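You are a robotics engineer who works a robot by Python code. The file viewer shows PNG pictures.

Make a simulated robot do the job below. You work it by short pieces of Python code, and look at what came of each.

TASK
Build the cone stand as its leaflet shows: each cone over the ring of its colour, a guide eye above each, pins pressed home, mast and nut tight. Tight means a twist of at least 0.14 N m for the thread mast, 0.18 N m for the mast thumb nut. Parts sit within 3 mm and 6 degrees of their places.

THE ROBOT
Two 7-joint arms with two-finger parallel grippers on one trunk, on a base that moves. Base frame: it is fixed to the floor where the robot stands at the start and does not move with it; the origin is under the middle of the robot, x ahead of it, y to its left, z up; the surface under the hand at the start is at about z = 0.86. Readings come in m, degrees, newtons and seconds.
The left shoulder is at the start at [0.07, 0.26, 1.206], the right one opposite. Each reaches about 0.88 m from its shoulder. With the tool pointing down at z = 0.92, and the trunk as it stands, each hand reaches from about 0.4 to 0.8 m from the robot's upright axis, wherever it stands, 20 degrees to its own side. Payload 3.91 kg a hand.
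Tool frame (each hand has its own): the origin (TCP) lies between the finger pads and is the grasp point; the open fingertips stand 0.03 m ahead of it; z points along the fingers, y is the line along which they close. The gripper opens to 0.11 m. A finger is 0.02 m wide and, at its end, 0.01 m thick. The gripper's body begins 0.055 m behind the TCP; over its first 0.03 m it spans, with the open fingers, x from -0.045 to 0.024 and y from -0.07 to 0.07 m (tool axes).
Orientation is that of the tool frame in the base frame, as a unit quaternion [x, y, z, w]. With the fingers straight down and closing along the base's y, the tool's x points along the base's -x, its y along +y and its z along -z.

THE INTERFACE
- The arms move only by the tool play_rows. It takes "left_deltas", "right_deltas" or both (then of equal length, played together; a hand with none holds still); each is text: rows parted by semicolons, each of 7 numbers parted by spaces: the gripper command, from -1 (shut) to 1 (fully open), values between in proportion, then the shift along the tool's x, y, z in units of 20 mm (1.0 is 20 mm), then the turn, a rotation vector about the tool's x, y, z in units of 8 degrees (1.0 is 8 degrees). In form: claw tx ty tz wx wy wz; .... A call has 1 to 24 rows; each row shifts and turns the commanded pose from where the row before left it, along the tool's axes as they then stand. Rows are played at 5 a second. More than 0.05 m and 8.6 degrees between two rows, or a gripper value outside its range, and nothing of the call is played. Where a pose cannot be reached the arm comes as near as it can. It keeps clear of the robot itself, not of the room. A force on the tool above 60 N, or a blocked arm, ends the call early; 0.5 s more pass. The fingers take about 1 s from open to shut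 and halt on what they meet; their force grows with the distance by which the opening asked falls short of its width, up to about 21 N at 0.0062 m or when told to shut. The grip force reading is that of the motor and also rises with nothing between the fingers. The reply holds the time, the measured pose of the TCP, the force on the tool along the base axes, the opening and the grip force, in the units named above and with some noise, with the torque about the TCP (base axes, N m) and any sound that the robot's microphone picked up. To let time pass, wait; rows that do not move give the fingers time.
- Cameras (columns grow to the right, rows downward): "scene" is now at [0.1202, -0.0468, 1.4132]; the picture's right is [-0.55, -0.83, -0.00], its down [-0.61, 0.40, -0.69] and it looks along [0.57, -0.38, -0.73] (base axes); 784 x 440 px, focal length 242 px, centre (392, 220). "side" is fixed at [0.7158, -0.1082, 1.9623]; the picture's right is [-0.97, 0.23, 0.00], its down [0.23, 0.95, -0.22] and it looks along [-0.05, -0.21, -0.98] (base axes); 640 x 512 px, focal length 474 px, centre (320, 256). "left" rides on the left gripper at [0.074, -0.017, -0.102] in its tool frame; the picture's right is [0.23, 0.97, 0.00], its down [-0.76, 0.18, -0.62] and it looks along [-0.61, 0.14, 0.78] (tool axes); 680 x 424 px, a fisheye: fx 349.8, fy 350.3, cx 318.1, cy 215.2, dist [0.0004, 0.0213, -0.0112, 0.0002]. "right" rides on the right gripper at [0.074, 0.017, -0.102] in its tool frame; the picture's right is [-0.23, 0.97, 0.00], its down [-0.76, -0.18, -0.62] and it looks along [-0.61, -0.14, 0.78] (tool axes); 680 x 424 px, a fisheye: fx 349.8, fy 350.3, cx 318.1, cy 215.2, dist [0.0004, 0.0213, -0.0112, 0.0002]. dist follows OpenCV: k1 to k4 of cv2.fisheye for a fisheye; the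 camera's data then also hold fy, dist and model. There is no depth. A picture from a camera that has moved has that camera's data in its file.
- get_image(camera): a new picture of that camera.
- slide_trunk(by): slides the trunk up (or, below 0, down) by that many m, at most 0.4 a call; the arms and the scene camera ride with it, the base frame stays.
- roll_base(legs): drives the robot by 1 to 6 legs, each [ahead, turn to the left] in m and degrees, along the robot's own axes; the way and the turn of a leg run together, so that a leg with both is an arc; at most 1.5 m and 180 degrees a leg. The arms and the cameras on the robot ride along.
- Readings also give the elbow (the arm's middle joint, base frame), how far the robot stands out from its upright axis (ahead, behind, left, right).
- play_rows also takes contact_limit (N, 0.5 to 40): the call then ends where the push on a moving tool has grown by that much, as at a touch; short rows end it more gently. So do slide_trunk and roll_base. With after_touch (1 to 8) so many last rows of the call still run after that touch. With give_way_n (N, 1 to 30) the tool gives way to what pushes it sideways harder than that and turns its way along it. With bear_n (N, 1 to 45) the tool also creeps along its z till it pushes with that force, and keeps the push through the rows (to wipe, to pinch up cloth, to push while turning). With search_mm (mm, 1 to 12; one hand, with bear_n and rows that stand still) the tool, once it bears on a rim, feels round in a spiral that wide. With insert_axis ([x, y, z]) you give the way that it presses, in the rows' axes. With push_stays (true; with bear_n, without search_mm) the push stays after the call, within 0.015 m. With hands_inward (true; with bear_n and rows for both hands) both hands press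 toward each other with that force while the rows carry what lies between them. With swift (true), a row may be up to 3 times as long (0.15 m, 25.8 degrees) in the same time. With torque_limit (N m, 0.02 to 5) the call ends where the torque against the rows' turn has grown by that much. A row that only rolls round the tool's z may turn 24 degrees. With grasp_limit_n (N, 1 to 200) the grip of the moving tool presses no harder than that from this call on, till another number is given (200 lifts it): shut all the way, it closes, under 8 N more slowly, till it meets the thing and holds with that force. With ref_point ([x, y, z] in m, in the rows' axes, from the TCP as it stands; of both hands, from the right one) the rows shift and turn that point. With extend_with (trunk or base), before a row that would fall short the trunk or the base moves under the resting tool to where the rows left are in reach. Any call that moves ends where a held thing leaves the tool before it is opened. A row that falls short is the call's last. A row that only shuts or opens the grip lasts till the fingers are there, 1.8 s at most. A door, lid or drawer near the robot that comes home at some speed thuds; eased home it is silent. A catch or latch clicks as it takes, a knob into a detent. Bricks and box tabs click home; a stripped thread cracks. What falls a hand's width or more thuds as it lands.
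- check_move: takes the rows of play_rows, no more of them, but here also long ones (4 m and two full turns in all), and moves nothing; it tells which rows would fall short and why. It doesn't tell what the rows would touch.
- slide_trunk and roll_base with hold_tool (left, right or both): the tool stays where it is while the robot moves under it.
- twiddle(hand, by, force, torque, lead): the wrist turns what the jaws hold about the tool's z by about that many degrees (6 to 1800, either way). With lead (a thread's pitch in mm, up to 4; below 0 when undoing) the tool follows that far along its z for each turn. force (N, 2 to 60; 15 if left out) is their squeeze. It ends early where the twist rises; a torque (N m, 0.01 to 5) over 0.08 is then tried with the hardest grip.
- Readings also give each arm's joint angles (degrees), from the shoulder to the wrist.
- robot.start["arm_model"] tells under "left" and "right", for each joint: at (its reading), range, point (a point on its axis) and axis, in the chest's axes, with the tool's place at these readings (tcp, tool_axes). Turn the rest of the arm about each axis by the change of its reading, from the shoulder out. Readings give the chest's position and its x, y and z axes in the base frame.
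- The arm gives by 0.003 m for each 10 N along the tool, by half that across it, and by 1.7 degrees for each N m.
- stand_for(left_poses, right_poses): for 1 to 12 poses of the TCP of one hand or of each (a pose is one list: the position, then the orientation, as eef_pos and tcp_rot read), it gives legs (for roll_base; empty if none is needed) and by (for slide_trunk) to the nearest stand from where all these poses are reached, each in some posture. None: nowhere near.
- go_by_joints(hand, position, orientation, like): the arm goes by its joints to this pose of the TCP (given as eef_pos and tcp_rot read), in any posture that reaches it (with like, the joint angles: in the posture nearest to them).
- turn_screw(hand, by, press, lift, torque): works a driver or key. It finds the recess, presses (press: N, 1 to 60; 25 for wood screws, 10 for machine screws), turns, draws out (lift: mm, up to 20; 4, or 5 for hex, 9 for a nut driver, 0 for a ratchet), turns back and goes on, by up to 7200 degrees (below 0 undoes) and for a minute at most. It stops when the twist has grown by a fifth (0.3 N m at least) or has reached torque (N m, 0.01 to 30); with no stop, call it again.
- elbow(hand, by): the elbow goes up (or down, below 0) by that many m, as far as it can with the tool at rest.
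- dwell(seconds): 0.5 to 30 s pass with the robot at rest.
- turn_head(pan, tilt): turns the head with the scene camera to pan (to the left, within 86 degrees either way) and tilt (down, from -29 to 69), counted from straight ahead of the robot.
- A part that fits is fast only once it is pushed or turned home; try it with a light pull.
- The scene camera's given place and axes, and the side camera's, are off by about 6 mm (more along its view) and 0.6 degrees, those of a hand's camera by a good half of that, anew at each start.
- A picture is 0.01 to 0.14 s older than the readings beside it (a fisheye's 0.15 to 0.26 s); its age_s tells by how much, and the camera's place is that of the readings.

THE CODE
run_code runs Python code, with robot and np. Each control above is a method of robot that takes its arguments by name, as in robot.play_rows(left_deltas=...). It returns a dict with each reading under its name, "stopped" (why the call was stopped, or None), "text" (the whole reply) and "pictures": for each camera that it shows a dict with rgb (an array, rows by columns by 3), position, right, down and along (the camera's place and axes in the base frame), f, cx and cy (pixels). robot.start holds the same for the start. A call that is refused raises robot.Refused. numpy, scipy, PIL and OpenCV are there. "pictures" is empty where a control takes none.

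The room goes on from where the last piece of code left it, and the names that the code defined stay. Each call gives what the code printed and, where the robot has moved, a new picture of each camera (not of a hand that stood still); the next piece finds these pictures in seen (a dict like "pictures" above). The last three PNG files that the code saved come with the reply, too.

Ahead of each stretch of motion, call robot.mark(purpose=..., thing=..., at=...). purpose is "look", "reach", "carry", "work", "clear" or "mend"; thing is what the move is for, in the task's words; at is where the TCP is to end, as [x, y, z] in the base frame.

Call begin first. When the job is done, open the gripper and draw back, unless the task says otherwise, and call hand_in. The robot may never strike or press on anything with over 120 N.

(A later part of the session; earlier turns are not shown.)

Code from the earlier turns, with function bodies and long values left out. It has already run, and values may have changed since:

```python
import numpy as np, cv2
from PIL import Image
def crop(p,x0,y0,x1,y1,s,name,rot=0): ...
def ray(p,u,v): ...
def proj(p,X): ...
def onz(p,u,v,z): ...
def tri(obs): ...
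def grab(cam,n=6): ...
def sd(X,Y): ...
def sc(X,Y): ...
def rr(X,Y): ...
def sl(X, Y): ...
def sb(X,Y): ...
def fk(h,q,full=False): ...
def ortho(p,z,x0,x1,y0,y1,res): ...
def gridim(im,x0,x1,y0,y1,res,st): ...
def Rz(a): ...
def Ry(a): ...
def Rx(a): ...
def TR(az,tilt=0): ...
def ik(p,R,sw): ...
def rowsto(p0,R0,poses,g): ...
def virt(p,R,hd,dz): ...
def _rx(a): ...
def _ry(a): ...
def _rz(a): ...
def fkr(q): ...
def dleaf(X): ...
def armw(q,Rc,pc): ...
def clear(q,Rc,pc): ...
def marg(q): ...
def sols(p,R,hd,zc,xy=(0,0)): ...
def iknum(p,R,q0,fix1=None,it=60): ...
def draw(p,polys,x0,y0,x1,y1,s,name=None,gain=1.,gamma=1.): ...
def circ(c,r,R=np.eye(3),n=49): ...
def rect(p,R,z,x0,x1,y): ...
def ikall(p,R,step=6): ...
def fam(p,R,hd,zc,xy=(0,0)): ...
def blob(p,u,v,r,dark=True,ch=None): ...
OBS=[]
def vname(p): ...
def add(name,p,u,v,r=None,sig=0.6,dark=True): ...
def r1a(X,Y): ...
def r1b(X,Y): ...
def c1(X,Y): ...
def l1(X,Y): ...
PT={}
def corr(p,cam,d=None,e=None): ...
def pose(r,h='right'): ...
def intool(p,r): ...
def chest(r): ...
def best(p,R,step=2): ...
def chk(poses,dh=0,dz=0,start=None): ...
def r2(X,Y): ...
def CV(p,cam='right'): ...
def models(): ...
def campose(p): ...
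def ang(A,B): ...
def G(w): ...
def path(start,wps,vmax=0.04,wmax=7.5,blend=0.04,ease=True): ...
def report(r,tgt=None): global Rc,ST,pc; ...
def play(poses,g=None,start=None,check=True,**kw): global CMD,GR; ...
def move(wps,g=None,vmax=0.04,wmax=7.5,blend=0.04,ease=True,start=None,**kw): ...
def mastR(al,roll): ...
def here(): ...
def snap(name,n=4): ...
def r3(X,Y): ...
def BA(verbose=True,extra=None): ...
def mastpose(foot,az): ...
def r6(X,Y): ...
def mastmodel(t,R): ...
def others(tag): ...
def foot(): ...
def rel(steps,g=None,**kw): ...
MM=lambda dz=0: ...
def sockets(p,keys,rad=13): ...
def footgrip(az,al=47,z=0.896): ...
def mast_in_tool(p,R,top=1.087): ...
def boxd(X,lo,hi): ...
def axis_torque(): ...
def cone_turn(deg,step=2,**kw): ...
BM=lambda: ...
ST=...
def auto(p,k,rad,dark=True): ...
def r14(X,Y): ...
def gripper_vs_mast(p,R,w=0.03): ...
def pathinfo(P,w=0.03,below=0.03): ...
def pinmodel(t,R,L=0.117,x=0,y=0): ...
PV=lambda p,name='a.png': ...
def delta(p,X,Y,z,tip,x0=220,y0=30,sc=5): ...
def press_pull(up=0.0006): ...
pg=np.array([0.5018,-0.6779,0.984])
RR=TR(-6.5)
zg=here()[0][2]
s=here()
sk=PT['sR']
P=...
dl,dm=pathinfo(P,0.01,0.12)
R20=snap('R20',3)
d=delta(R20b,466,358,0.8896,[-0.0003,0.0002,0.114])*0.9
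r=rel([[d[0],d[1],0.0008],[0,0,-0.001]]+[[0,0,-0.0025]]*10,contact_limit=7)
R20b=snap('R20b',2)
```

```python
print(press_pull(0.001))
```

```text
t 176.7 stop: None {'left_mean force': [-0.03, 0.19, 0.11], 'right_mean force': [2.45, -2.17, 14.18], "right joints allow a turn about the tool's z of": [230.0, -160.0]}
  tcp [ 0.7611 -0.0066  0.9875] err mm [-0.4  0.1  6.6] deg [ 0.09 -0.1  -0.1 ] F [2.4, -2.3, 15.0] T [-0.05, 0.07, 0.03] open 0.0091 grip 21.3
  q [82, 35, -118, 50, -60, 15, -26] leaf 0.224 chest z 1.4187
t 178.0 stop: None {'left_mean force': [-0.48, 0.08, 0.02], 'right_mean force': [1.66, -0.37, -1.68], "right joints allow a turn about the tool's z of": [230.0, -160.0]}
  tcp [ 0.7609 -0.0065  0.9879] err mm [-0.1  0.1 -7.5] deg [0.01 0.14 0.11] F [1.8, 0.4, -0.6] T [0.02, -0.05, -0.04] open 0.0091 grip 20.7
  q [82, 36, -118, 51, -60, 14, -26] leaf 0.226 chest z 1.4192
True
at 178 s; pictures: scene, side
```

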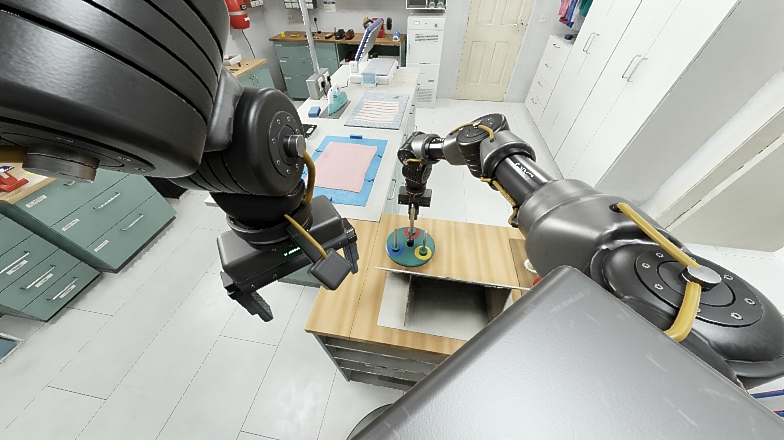

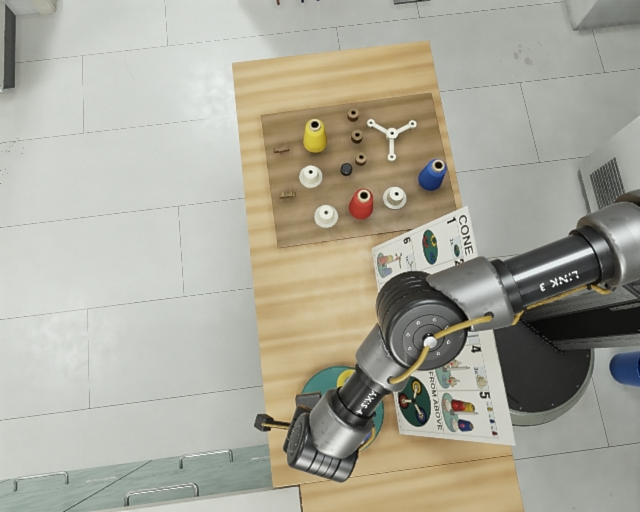

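```python
PIN={'R':np.array([0.7606,-0.0068,0.993]),'Y':np.array([0.6653,-0.0483,0.993]),'B':np.array([0.6765,0.0549,0.993])}
MA=np.array([*np.mean(list(PIN.values()),0)[:2],0]); print(MA)
robot.mark(purpose='clear',thing='pin',at=[0.76,-0.06,1.045])
r=rel([[0,0,-0.001]],g=G(0.028)); assert 'heard' not in r
s=here(); RR=TR(-6.5); pg=np.array([*PT['holdC'][:2],0.9195])
P=path(s,[(s[0]+[0.002,0,0.058],s[1]),([0.745,-0.1,1.04],RR),(pg+[0.01,0.01,0.075],RR),(pg+[0,0,0.025],RR)],blend=0.025,vmax=0.044); dl,dm=pathinfo(P)
assert dl>0.05 and dm>0.007
robot.mark(purpose='reach',thing='cone holder',at=pg.tolist())
r=play(P,g=[G(0.028)]*4+[G(0.054)]*(len(P)-4),start=s)
R21=snap('R21',2); auto(R21,'holdC',16); w=onz(CV(R21),*OBS[-1][2:4],PT['holdC'][2]); print(w-PT['holdC'])
draw(CV(R21),models(),180,60,460,260,4,'a.png');
```

```text
[ 0.7008 -0.0001  0.    ]
t 178.7 stop: None {"right joints allow a turn about the tool's z of": [230.0, -160.0]}
  tcp [ 0.7598 -0.0067  0.9875] err mm [-1.1 -0.2  0.6] deg [-0.06  0.03 -0.  ] F [0.8, 0.5, 0.0] T [-0.03, -0.04, 0.02] open 0.028 grip 0.1
  q [82, 36, -118, 51, -60, 14, -26] leaf 0.224 chest z 1.4203
rows 14 leaflet 0.143 mast 0.009
t 182.0 stop: None {"right joints allow a turn about the tool's z of": [220.0, -120.0]}
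  tcp [ 0.6286 -0.4376  0.9431] err mm [ 0.3  0.8 -1.4] deg [0.   0.04 0.2 ] F [0.0, 0.7, 0.0] T [0.01, 0.03, -0.02] open 0.0541 grip 0.1
  q [73, 87, -127, 76, -36, 10, -52] leaf 0.161 chest z 1.42
[ 0.0003 -0.0014  0.    ]
at 182 s; pictures: scene, right, side, a.png
```

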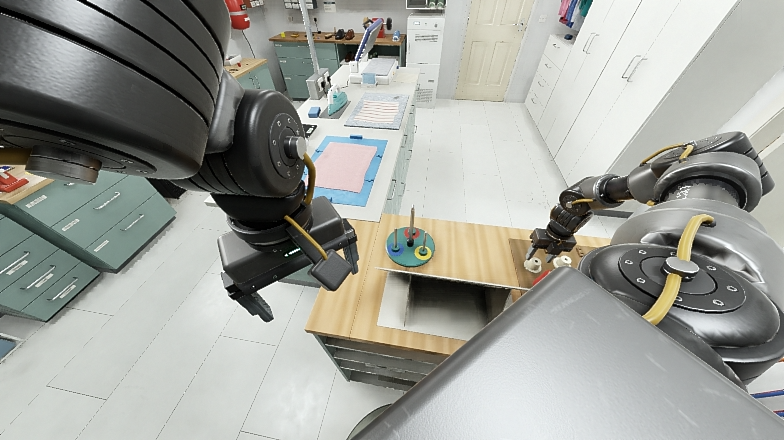

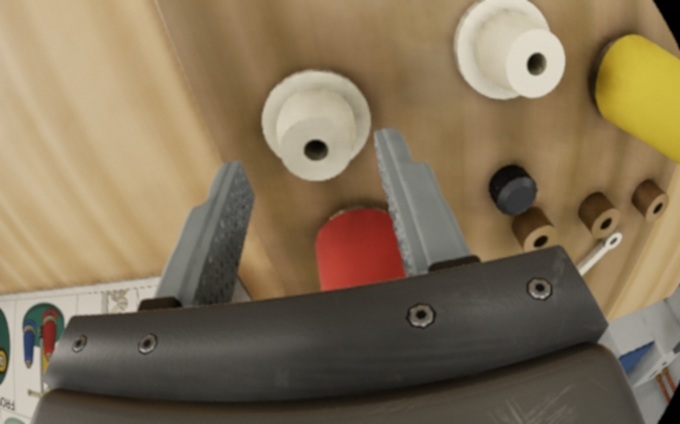

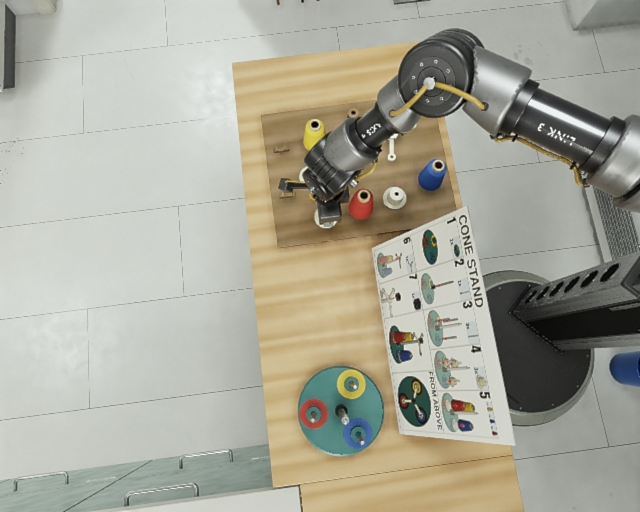

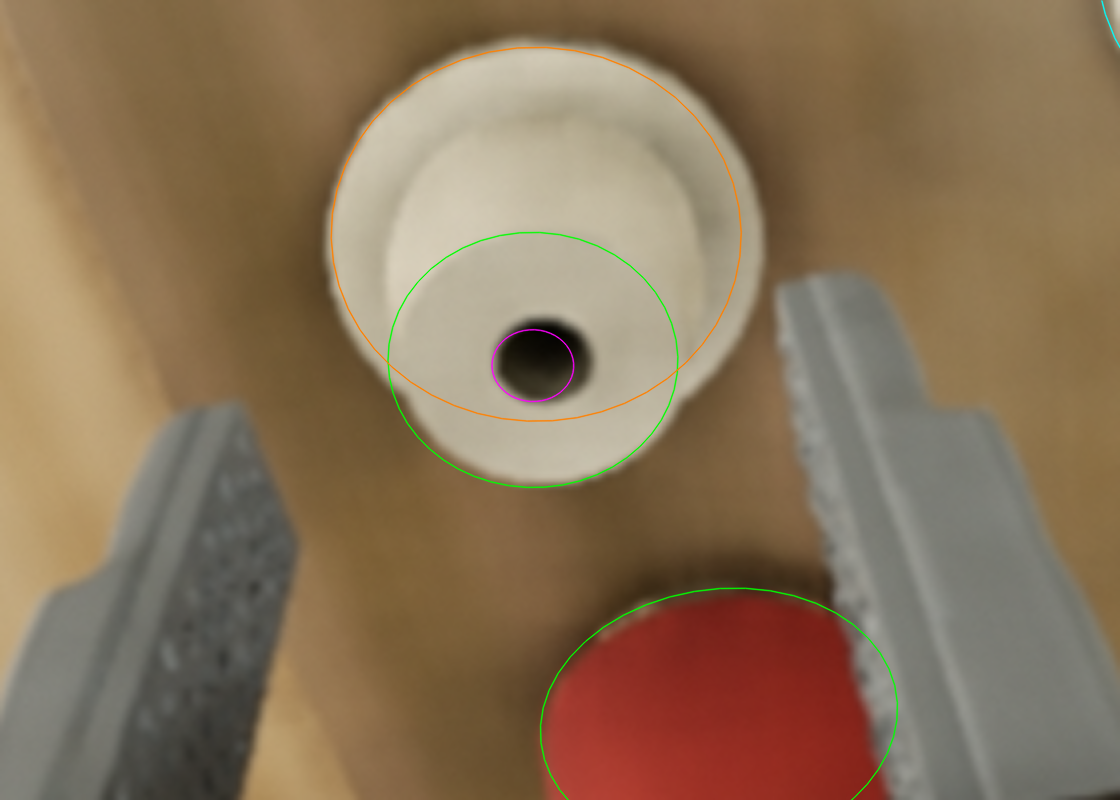

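```python
def grip_holder(w,RR):
    r=move([([w[0],w[1],0.9195],RR)],vmax=0.012)
    r=rel([[0,0,0]],g=-1); p=snap('tmp',2); t,R=p['tcp']; q=CV(p)
    uv=blob(p,*proj(q,[t[0],t[1],0.9025]),19); h=R.T@(onz(q,*uv,0.9025)-t); print('holder top in tool',h,uv); assert 0.029<r['right_opening']<0.038
    return h,R.T@[0,0,-1],p
def holdermodel(t,R): return [circ(t+R@(hh+hd_*d),r_,R) for d,r_ in [(0,.0055),(0,.016),(.033,.028)]]
def basemodel(): return [circ([*PIN[k][:2],z],r_) for k in 'RYB' for z,r_ in [(.8735,.031),(.8896,.016),(.993,.003)]]
hh,hd_,RH0=grip_holder(w,RR)
s=here(); pn=PIN['R']
P=path(s,[(s[0]+[0,0,0.04],RR),([0.74,-0.15,1.09],RR),([pn[0]+0.002,pn[1]-0.002,1.10],RR),([pn[0]+0.001,pn[1]-0.001,1.068],RR)],blend=0.02,vmax=0.043); dl,dm=pathinfo(P,0.035,0.06)
assert dl>0.05 and dm>0.008
robot.mark(purpose='carry',thing='cone holder',at=[pn[0],pn[1],0.944])
r=play(P,start=s)
def HV(name='a.png'):
    p=snap('tmp2',2); Image.fromarray(np.hstack([draw(corr(RH0,'right'),holdermodel(*RH0['tcp']),220,0,410,230,4),draw(CV(p),holdermodel(*p['tcp'])+basemodel(),180,0,450,230,4)])).save(name); return p
R22=HV()
```

```text
t 183.0 stop: None {"right joints allow a turn about the tool's z of": [220.0, -120.0]}
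  tcp [ 0.6282 -0.4399  0.9194] err mm [-0.4 -0.1 -0.1] deg [ 0.1  -0.01 -0.18] F [-0.1, 0.2, 0.2] T [-0.02, 0.0, 0.01] open 0.0541 grip 0.1
  q [64, 84, -124, 73, -31, 12, -50] leaf 0.154 chest z 1.4184
t 184.2 stop: None {'left_mean force': [-0.15, -0.11, -0.15], 'right_mean force': [-0.3, -0.01, -0.07], "right joints allow a turn about the tool's z of": [220.0, -120.0]}
  tcp [ 0.628  -0.4395  0.9194] err mm [-0.2  0.4  0. ] deg [ 0.02  0.   -0.  ] F [-0.2, -0.6, 0.0] T [0.0, -0.03, 0.0] open 0.035 grip 20.9
  q [64, 84, -124, 73, -31, 12, -50] leaf 0.153 chest z 1.4184
holder top in tool [-0.0004 -0.0001  0.0169] (310.2748183437414, 181.47062129582588)
rows 15 leaflet 0.141 mast 0.035
t 187.7 stop: None {"right joints allow a turn about the tool's z of": [210.0, -160.0]}
  tcp [ 0.7642 -0.0108  1.0691] err mm [ 2.6 -3.   1.1] deg [ 0.1   0.08 -0.25] F [0.1, 0.0, 0.0] T [0.01, -0.02, 0.01] open 0.035 grip 21.4
  q [90, 40, -113, 58, -70, 12, -27] leaf 0.267 chest z 1.4194
at 188 s; pictures: scene, right, side, a.png
```

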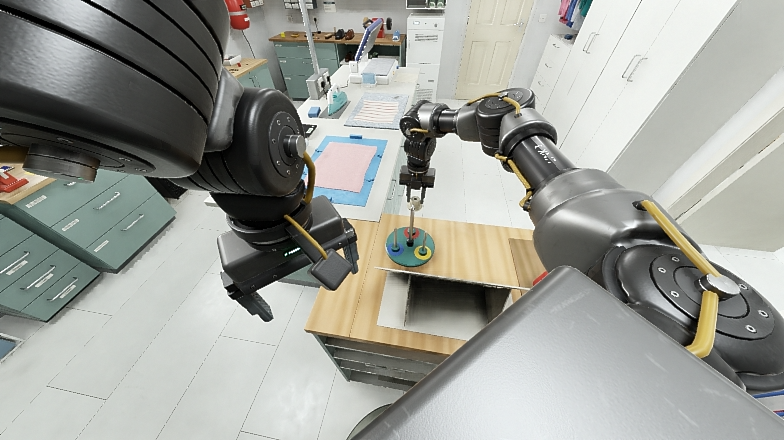

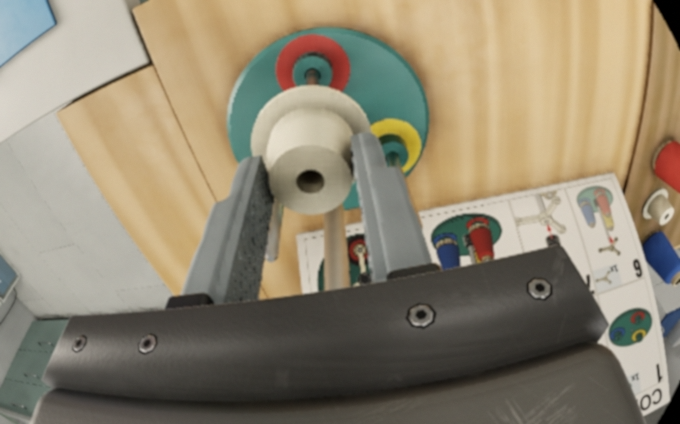

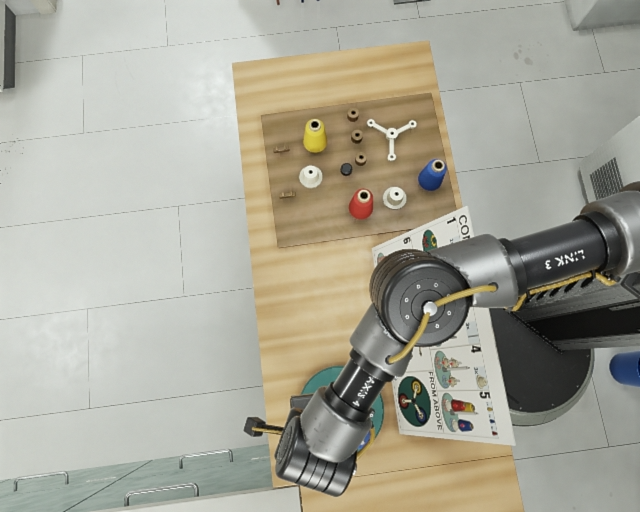

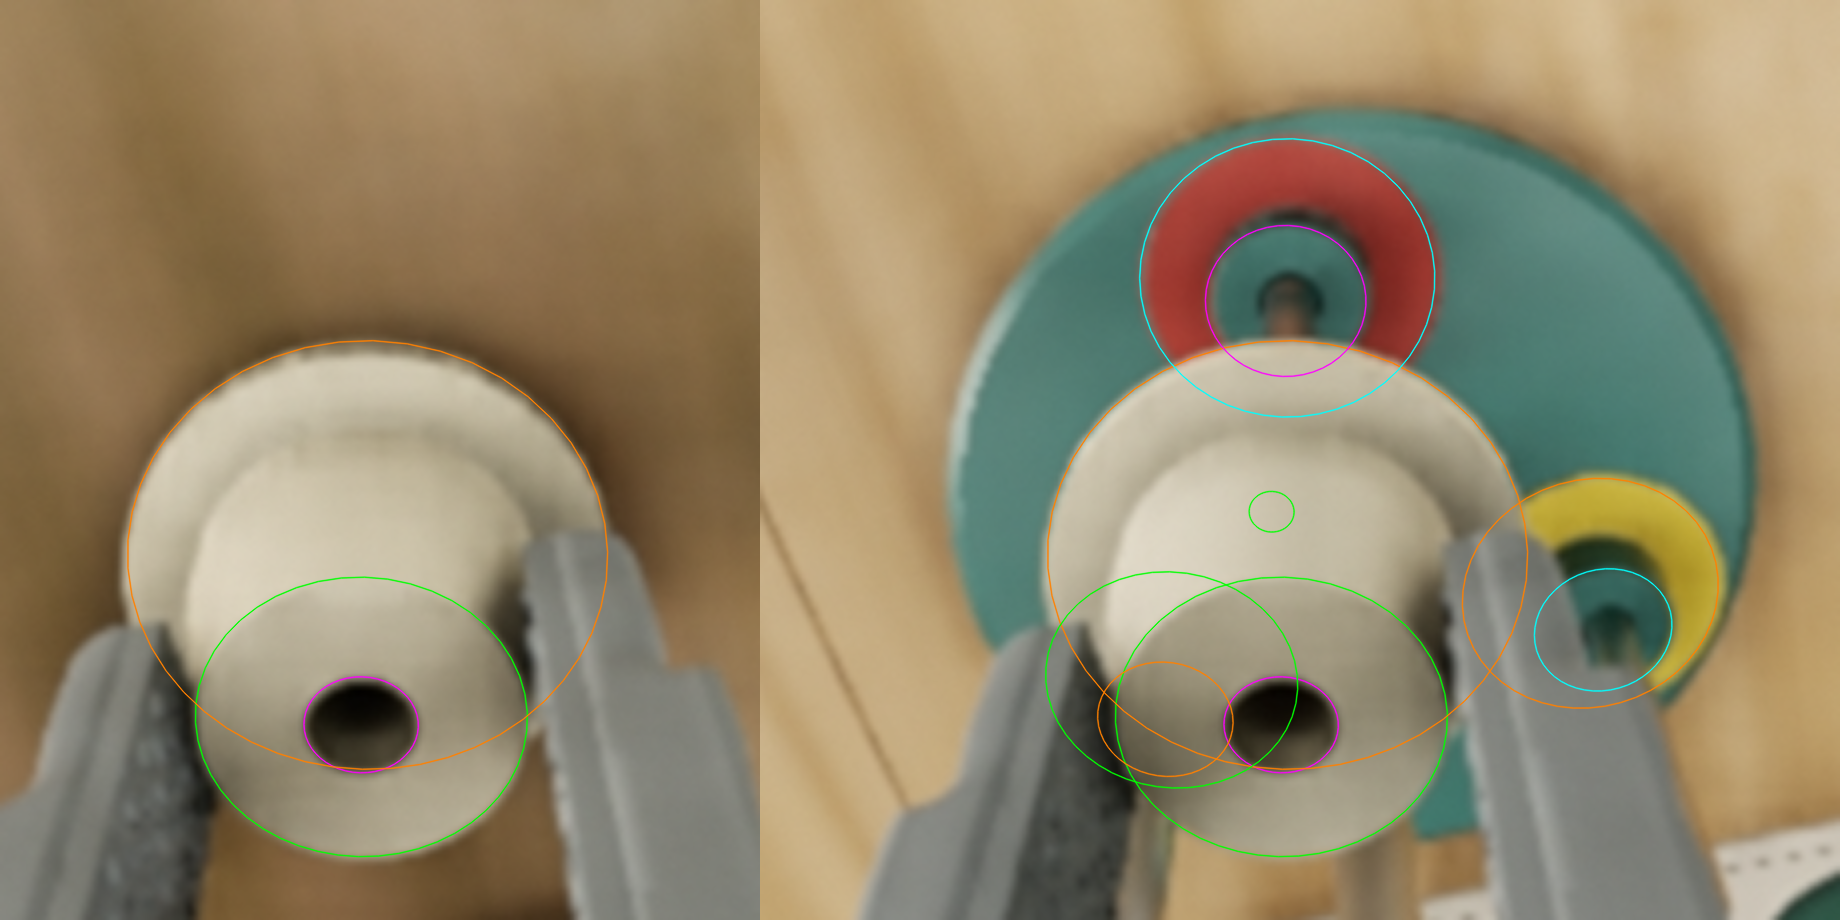

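```python
def off(target,tip):
    t,R=here(); d=np.array(target)-(t+R@np.array(tip)); print('  offset mm',np.round(d*1e3,1)); return d
def thread_holder(k):
    tip=hh+hd_*0.037
    d=off(PIN[k]+[0,0,0.005],tip); rel([d*[.45,.45,.35],d*[.45,.45,.35],d*[0,0,.3]])
    d=off(PIN[k],tip)*0.8
    return rel([[d[0],d[1],-0.002]]+[[0,0,-0.003]]*3+[[0,0,-0.0052]]*20,contact_limit=4)
r=thread_holder('R'); R22=HV()
```

```text
offset mm [ -3.1   3.8 -17.2]
t 188.7 stop: None {"right joints allow a turn about the tool's z of": [210.0, -160.0]}
  tcp [ 0.7596 -0.0066  1.0514] err mm [-1.8  0.8 -0.4] deg [-0.05 -0.06  0.02] F [-0.2, -0.5, 0.2] T [0.0, -0.01, 0.0] open 0.035 grip 20.7
  q [88, 40, -112, 58, -69, 11, -26] leaf 0.255 chest z 1.4198
  offset mm [ 1.4 -0.3 -4.6]
t 194.4 stop: stopped in row 24 (right hand): the force on the tool changed by as much as was asked; the commanded pose now lies on the row's line, as far along as the tool got {"right joints allow a turn about the tool's z of": [240.0, -160.0], 'stopped in row 24 (right hand)': "the force on the tool changed by as much as was asked; the commanded pose now lies on the row's line, as far along as the tool got"}
  tcp [ 0.7612 -0.0074  0.9406] err mm [ 0.5 -0.6  4.2] deg [ 0.05 -0.11  0.04] F [-0.4, 0.6, 1.2] T [0.01, -0.03, -0.01] open 0.035 grip 21.2
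  q [74, 31, -115, 39, -58, 16, -31] leaf 0.203 chest z 1.4197
at 194 s; pictures: scene, right, side, a.png
```

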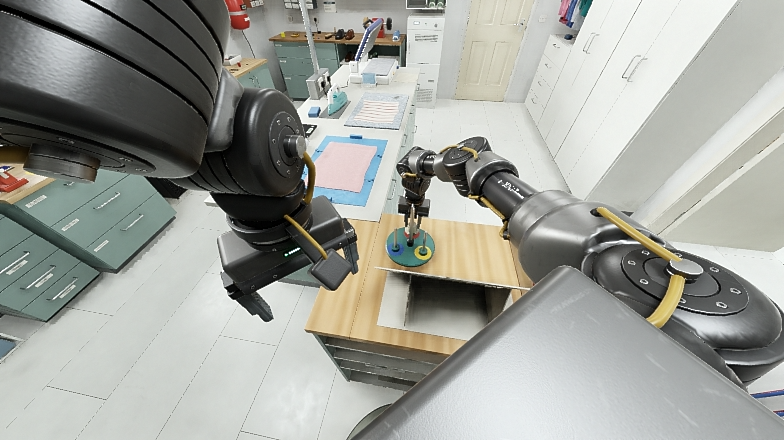

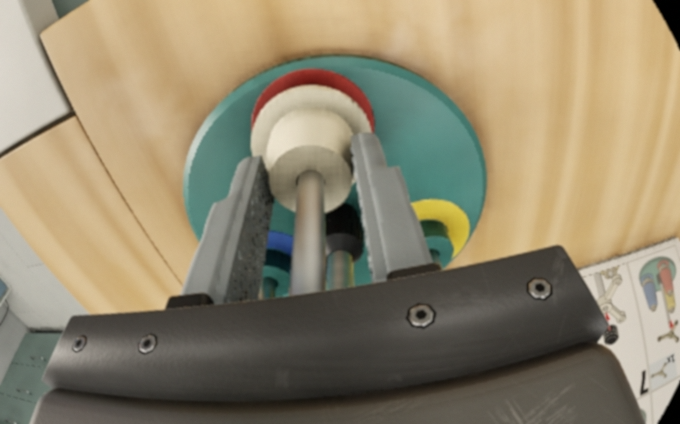

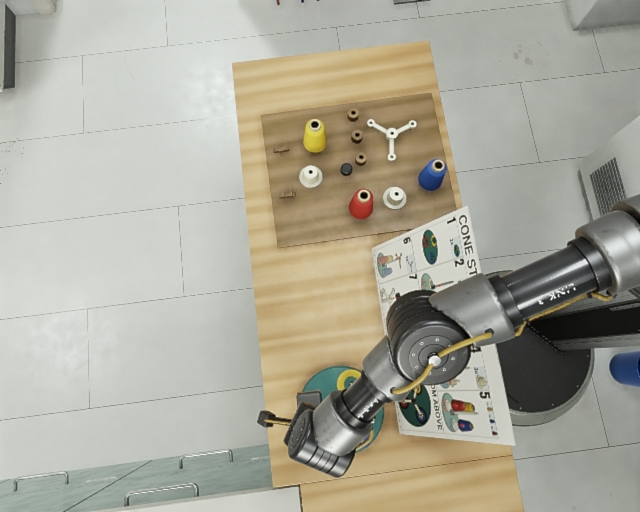

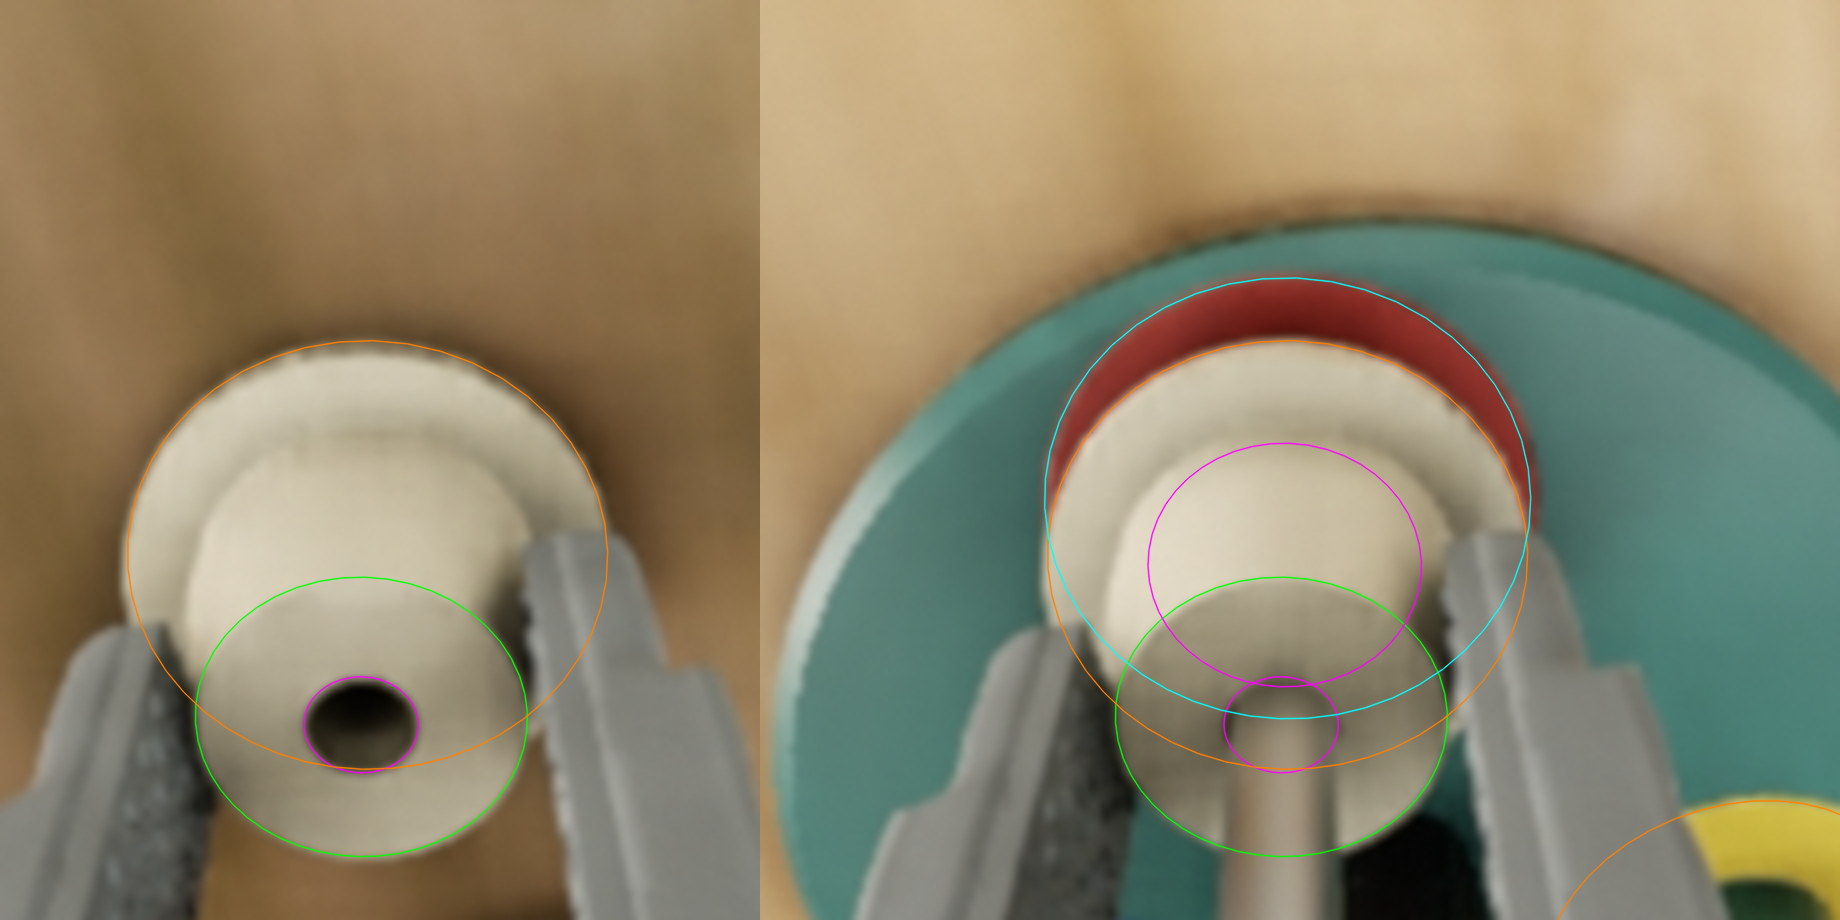

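```python
robot.mark(purpose='clear',thing='cone holder',at=[0.76,-0.06,1.045])
r=rel([[0,0,0]],g=G(0.054)); R23=HV('b.png')
s=here(); RR=TR(-96.5); pg=np.array([*PT['holdB'][:2],0.9195])
P=path(s,[(s[0]+[0.003,0,0.105],s[1]),([0.75,-0.1,1.042],TR(-15)),(pg+[0.01,0.01,0.085],RR),(pg+[0,0,0.025],RR)],blend=0.02,vmax=0.044,wmax=8); dl,dm=pathinfo(P,0.054)
assert dl>0.05 and dm>0.007
robot.mark(purpose='reach',thing='cone holder',at=pg.tolist())
r=play(P,start=s)
def locate(k,rad):
    p=snap('tmp3',2); q=CV(p); uv=blob(p,*proj(q,PT[k]),rad); w=onz(q,*uv,PT[k][2]); print(k,'seen off mm',np.round((w-PT[k])*1e3,1)); assert np.linalg.norm(w-PT[k])<0.004; return w
w=locate('holdB',16)
hh,hd_,RH0=grip_holder(w,RR)
s=here(); pn=PIN['B']
P=path(s,[(s[0]+[0,0,0.04],RR),([0.64,-0.2,1.08],RR),([0.615,0.0,1.09],RR),([0.625,0.055,1.095],RR),([pn[0],pn[1],1.095],RR),([pn[0],pn[1],1.068],RR)],blend=0.02,vmax=0.043); dl,dm=pathinfo(P,0.035,0.06)
print(min(np.linalg.norm((p-MA)[:2]) for p,R in P))
assert dl>0.05 and dm>0.008
robot.mark(purpose='carry',thing='cone holder',at=[pn[0],pn[1],0.941])
r=play(P,start=s); R24=HV()
```

```text
t 195.2 stop: None {'left_mean force': [0.28, -0.18, 0.04], 'right_mean force': [0.0, 0.29, 0.32], "right joints allow a turn about the tool's z of": [240.0, -160.0]}
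  tcp [ 0.7612 -0.0075  0.9403] err mm [-0.  -0.1 -0.3] deg [-0.02 -0.01  0.  ] F [-0.7, -0.9, 0.5] T [-0.01, 0.02, -0.02] open 0.0542 grip 0.0
  q [74, 31, -115, 39, -58, 16, -31] leaf 0.204 chest z 1.4198
rows 18 leaflet 0.182 mast 0.010
t 199.3 stop: None {"right joints allow a turn about the tool's z of": [140.0, -210.0]}
  tcp [ 0.6408 -0.5458  0.9491] err mm [-0.  -0.7  4.6] deg [-0.15  0.19 -0.01] F [0.3, -0.1, -0.1] T [-0.03, 0.02, -0.01] open 0.0542 grip 0.0
  q [52, 84, -117, 53, -29, 30, 31] leaf 0.253 chest z 1.4207
holdB seen off mm [-0.7 -1.1  0. ]
t 201.1 stop: None {"right joints allow a turn about the tool's z of": [190.0, -220.0]}
  tcp [ 0.6396 -0.5478  0.9188] err mm [-0.5 -1.6 -0.7] deg [-0.15  0.08  0.04] F [1.2, 0.4, 0.0] T [-0.02, -0.01, 0.0] open 0.0542 grip 0.1
  q [44, 80, -117, 48, -20, 33, 37] leaf 0.232 chest z 1.4207
t 202.1 stop: None {'left_mean force': [-0.02, -0.01, 0.04], 'right_mean force': [0.14, -0.04, -0.03], "right joints allow a turn about the tool's z of": [190.0, -220.0]}
  tcp [ 0.6395 -0.5466  0.9181] err mm [-0.1  1.2 -0.7] deg [-0.05 -0.39 -0.02] F [-0.1, 0.4, 0.4] T [0.03, -0.03, 0.02] open 0.0351 grip 21.3
  q [43, 80, -117, 48, -20, 32, 37] leaf 0.233 chest z 1.4207
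holder top in tool [-0.0015 -0.      0.0156] (311.1109402029562, 185.73497654542672)
rows 19 leaflet 0.113 mast 0.035
0.06009845625674959
t 206.4 stop: None {"right joints allow a turn about the tool's z of": [90.0, -270.0]}
  tcp [0.6777 0.0568 1.0697] err mm [1.2 1.9 1.7] deg [0.18 0.   0.01] F [-0.2, 0.9, 0.5] T [-0.03, -0.01, 0.0] open 0.0351 grip 21.2
  q [92, 38, -112, 80, -69, 5, 85] leaf 0.185 chest z 1.4166
at 206 s; pictures: scene, right, side, b.png, a.png
```

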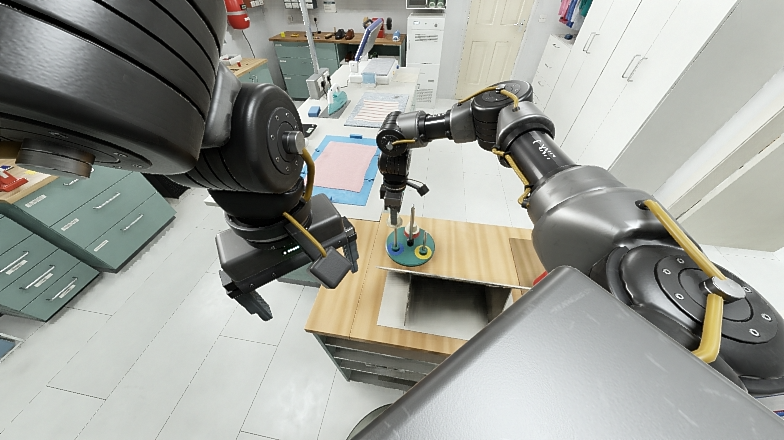

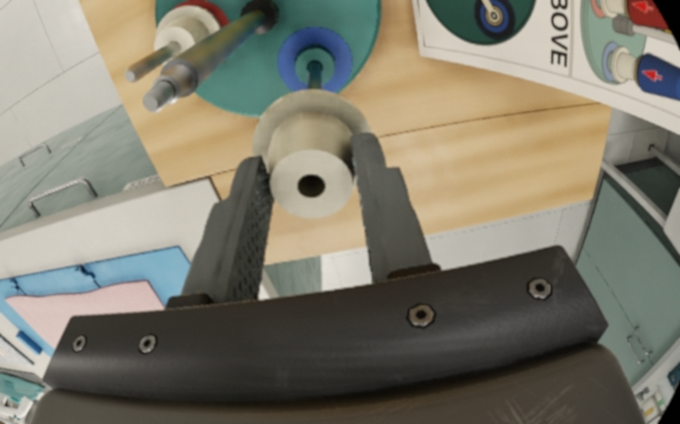

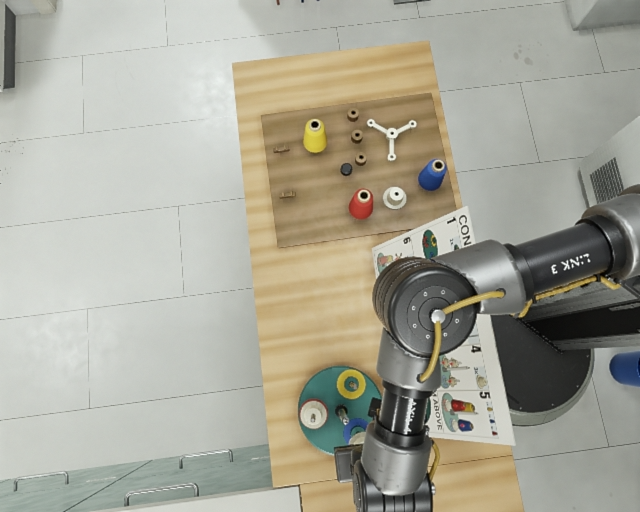

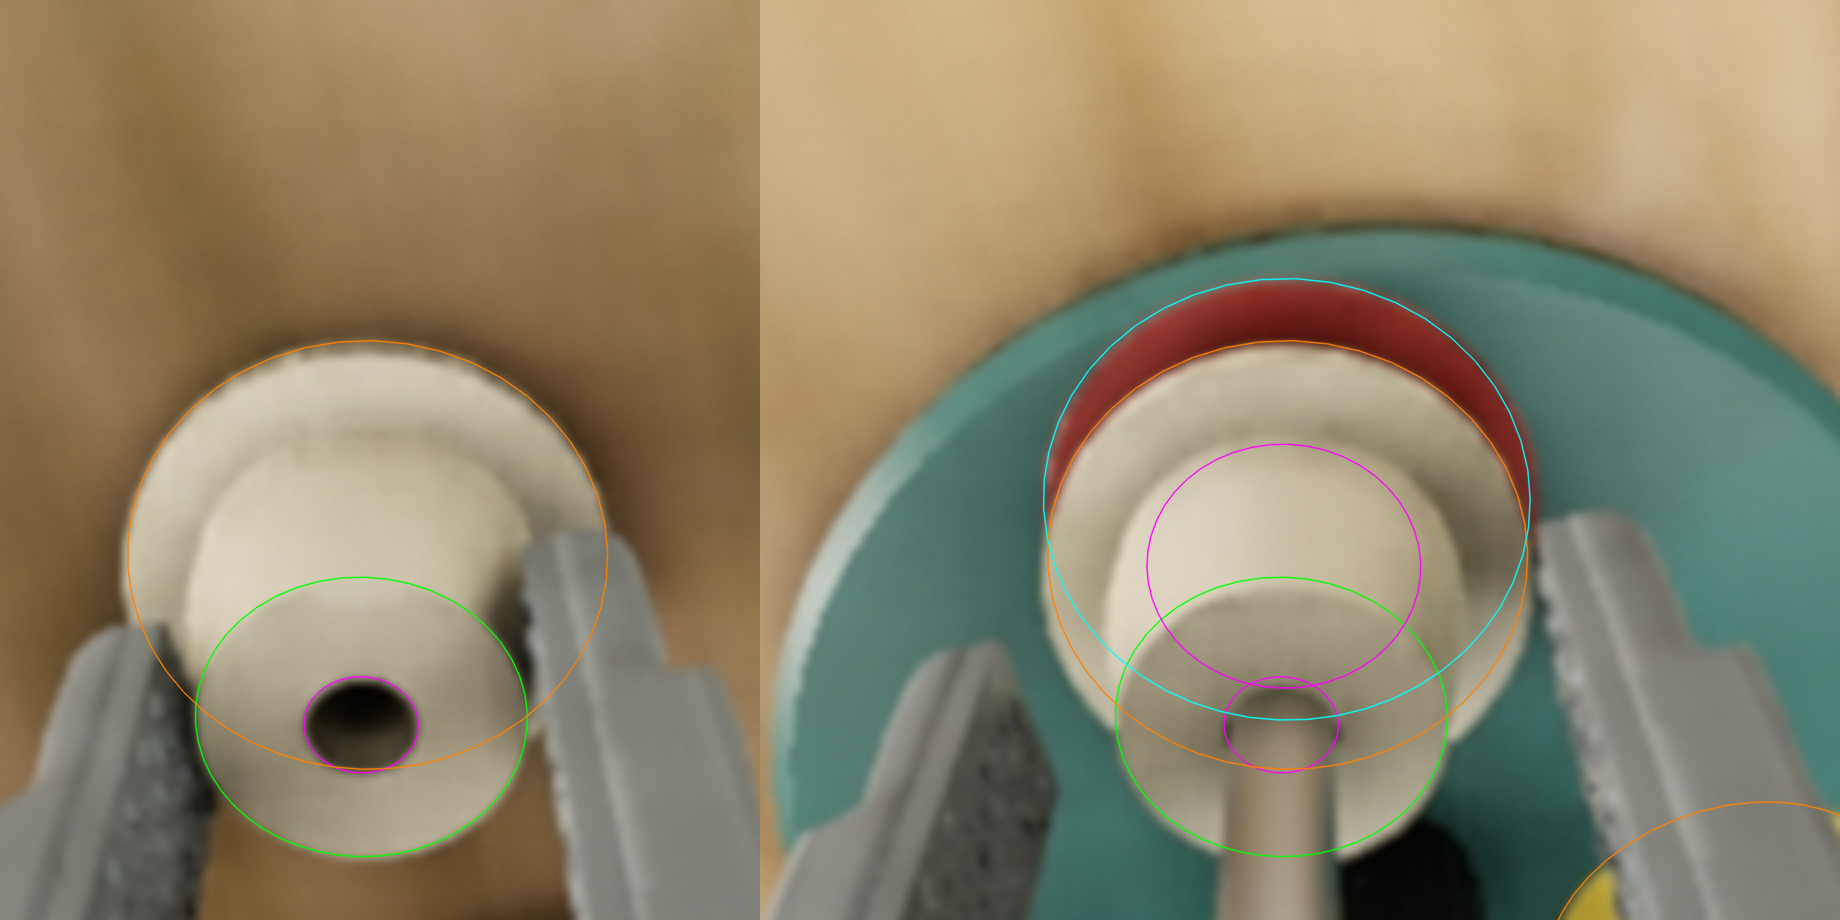

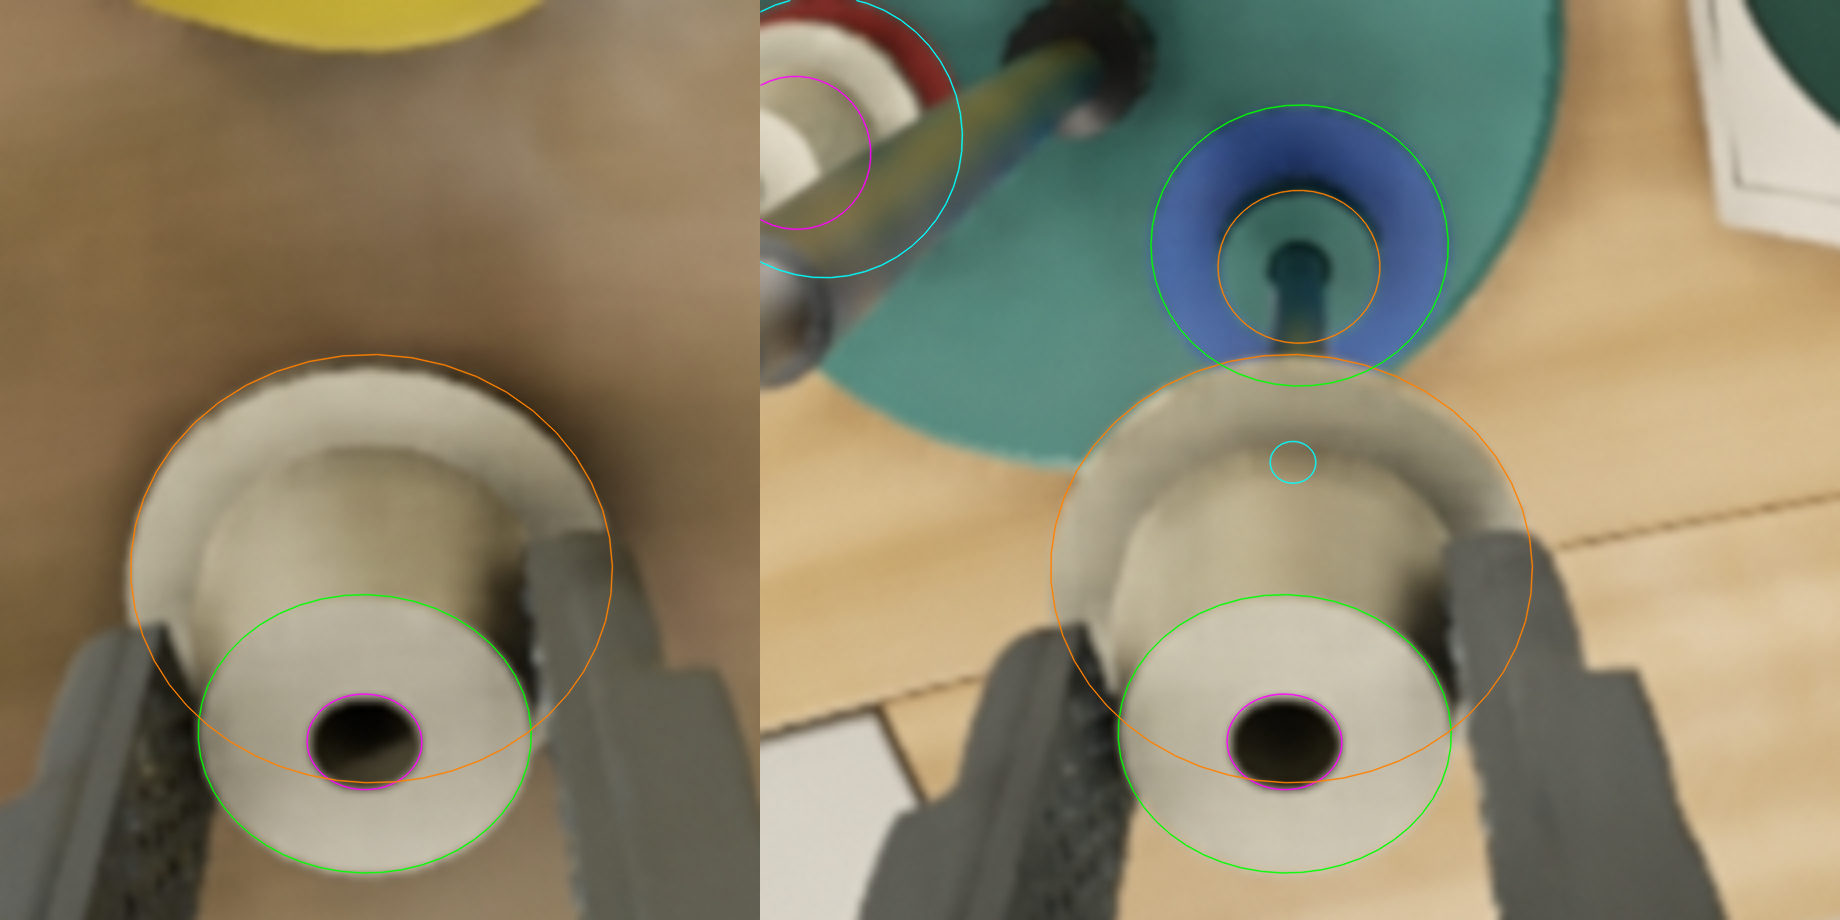

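```python
r=thread_holder('B'); R25=HV(); print(ST['head pan, tilt'],ST['left_eef_pos'],ST['robot x, y, heading'])
```

```text
offset mm [ -1.2  -3.7 -19.1]
t 207.4 stop: None {"right joints allow a turn about the tool's z of": [90.0, -270.0]}
  tcp [0.6752 0.0532 1.0506] err mm [-1.5 -0.2  0. ] deg [-0.04  0.12 -0.04] F [1.1, 0.5, 0.0] T [0.01, -0.02, -0.01] open 0.0351 grip 20.9
  q [89, 38, -113, 79, -67, 4, 85] leaf 0.174 chest z 1.4238
  offset mm [ 1.5 -0.1 -5. ]
t 212.4 stop: stopped in row 22 (right hand): the force on the tool changed by as much as was asked; the commanded pose now lies on the row's line, as far along as the tool got {"right joints allow a turn about the tool's z of": [110.0, -270.0], 'stopped in row 22 (right hand)': "the force on the tool changed by as much as was asked; the commanded pose now lies on the row's line, as far along as the tool got"}
  tcp [0.6762 0.0527 0.956 ] err mm [-0.2 -0.4 20.4] deg [-0.05  0.09 -0.02] F [-2.2, -3.3, 0.1] T [-0.05, 0.06, 0.0] open 0.0351 grip 20.7
  q [78, 34, -114, 67, -59, 2, 79] leaf 0.132 chest z 1.4228
[-33.5, 46.6] [0.2773, 0.1513, 1.345] [-0.0022, -0.002, 36.7]
at 212 s; pictures: scene, right, side, a.png
```

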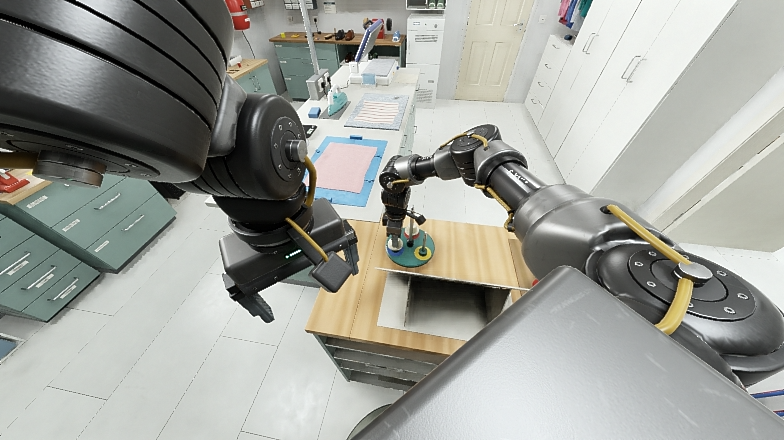

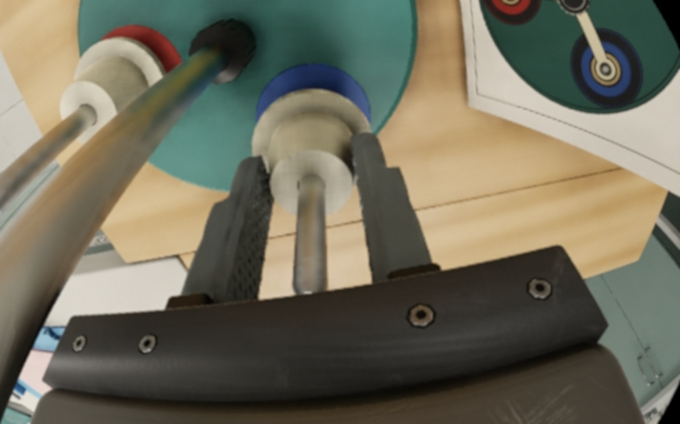

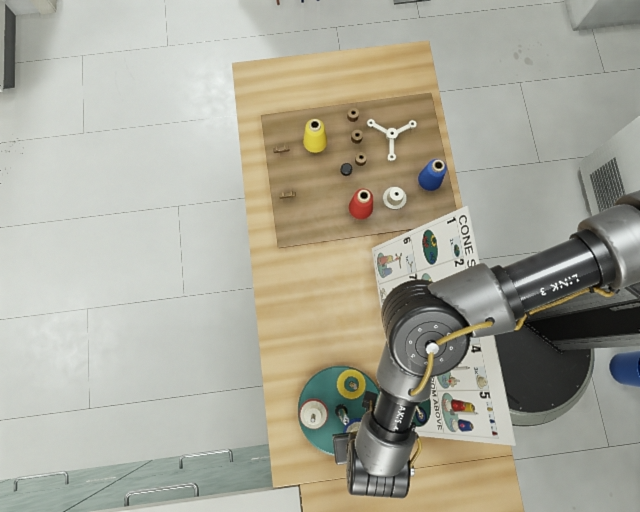

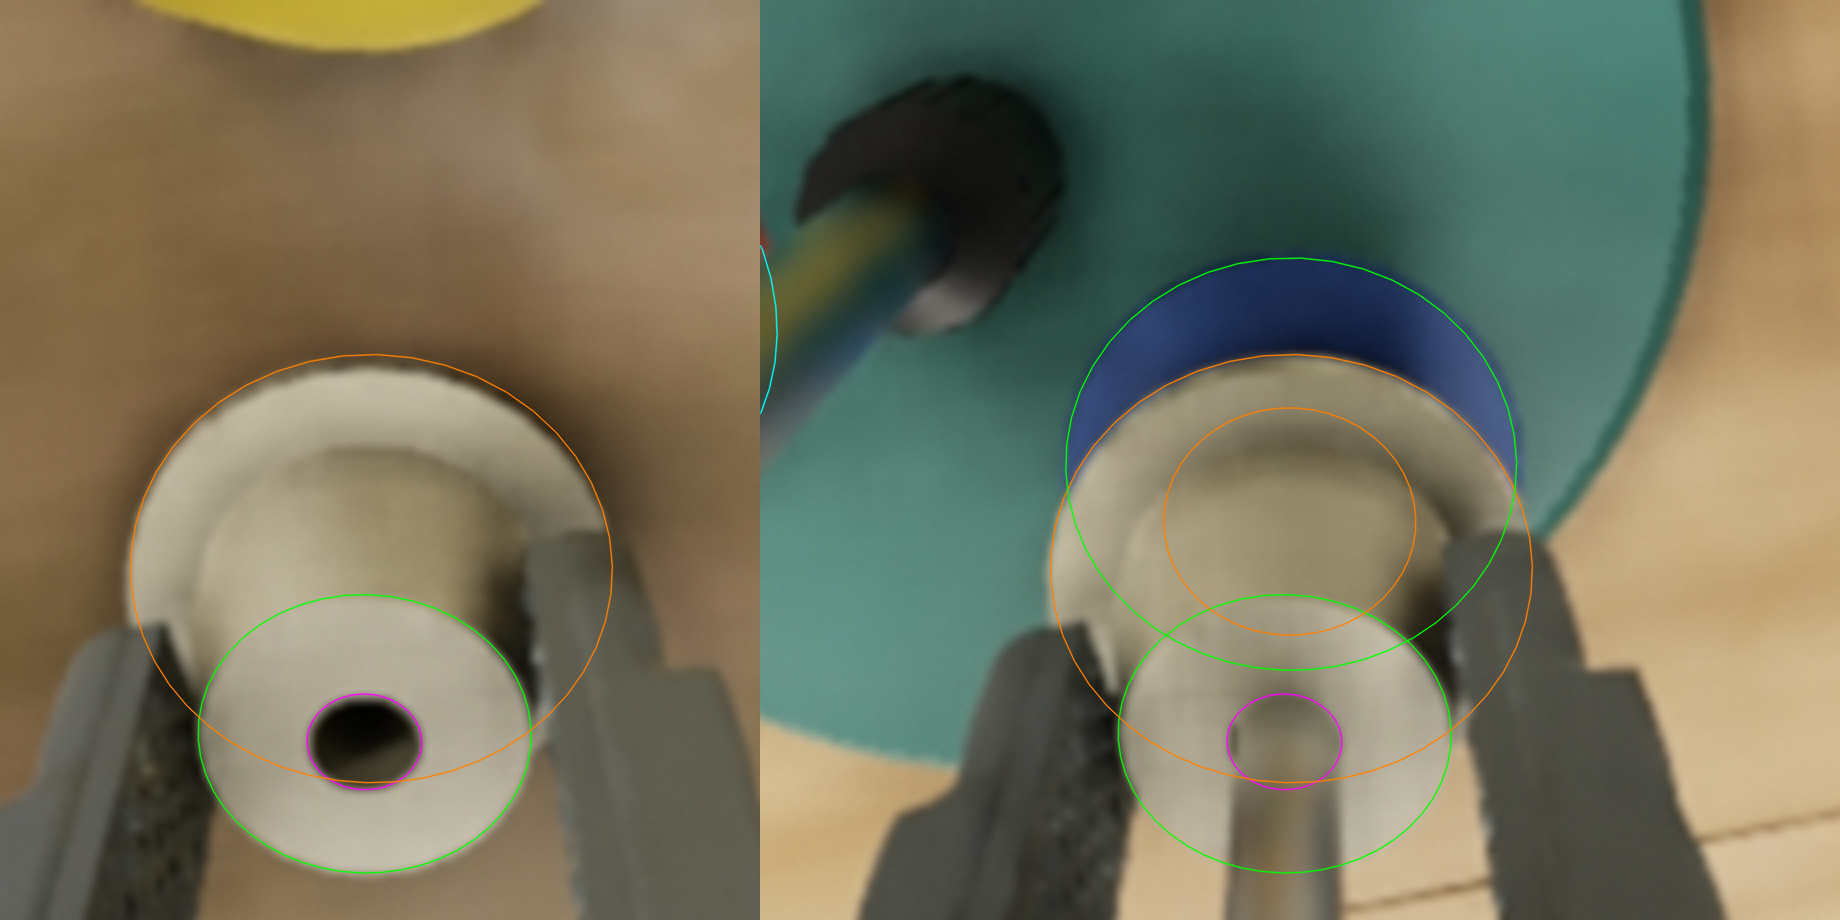

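```python
r=rel([[-0.0004,-0.0006,-0.002]]+[[0,0,-0.004]]*5,contact_limit=7); R25=HV()
```

```text
t 214.2 stop: stopped in row 6 (right hand): the force on the tool changed by as much as was asked; the commanded pose now lies on the row's line, as far along as the tool got {"right joints allow a turn about the tool's z of": [110.0, -270.0], 'stopped in row 6 (right hand)': "the force on the tool changed by as much as was asked; the commanded pose now lies on the row's line, as far along as the tool got"}
  tcp [0.6761 0.0529 0.9409] err mm [0.3 0.7 6.9] deg [ 0.03 -0.16  0.  ] F [0.8, 0.2, 0.5] T [-0.01, -0.01, 0.01] open 0.0351 grip 20.5
  q [76, 33, -113, 65, -57, 2, 78] leaf 0.122 chest z 1.4238
at 214 s; pictures: scene, right, side, a.png
```

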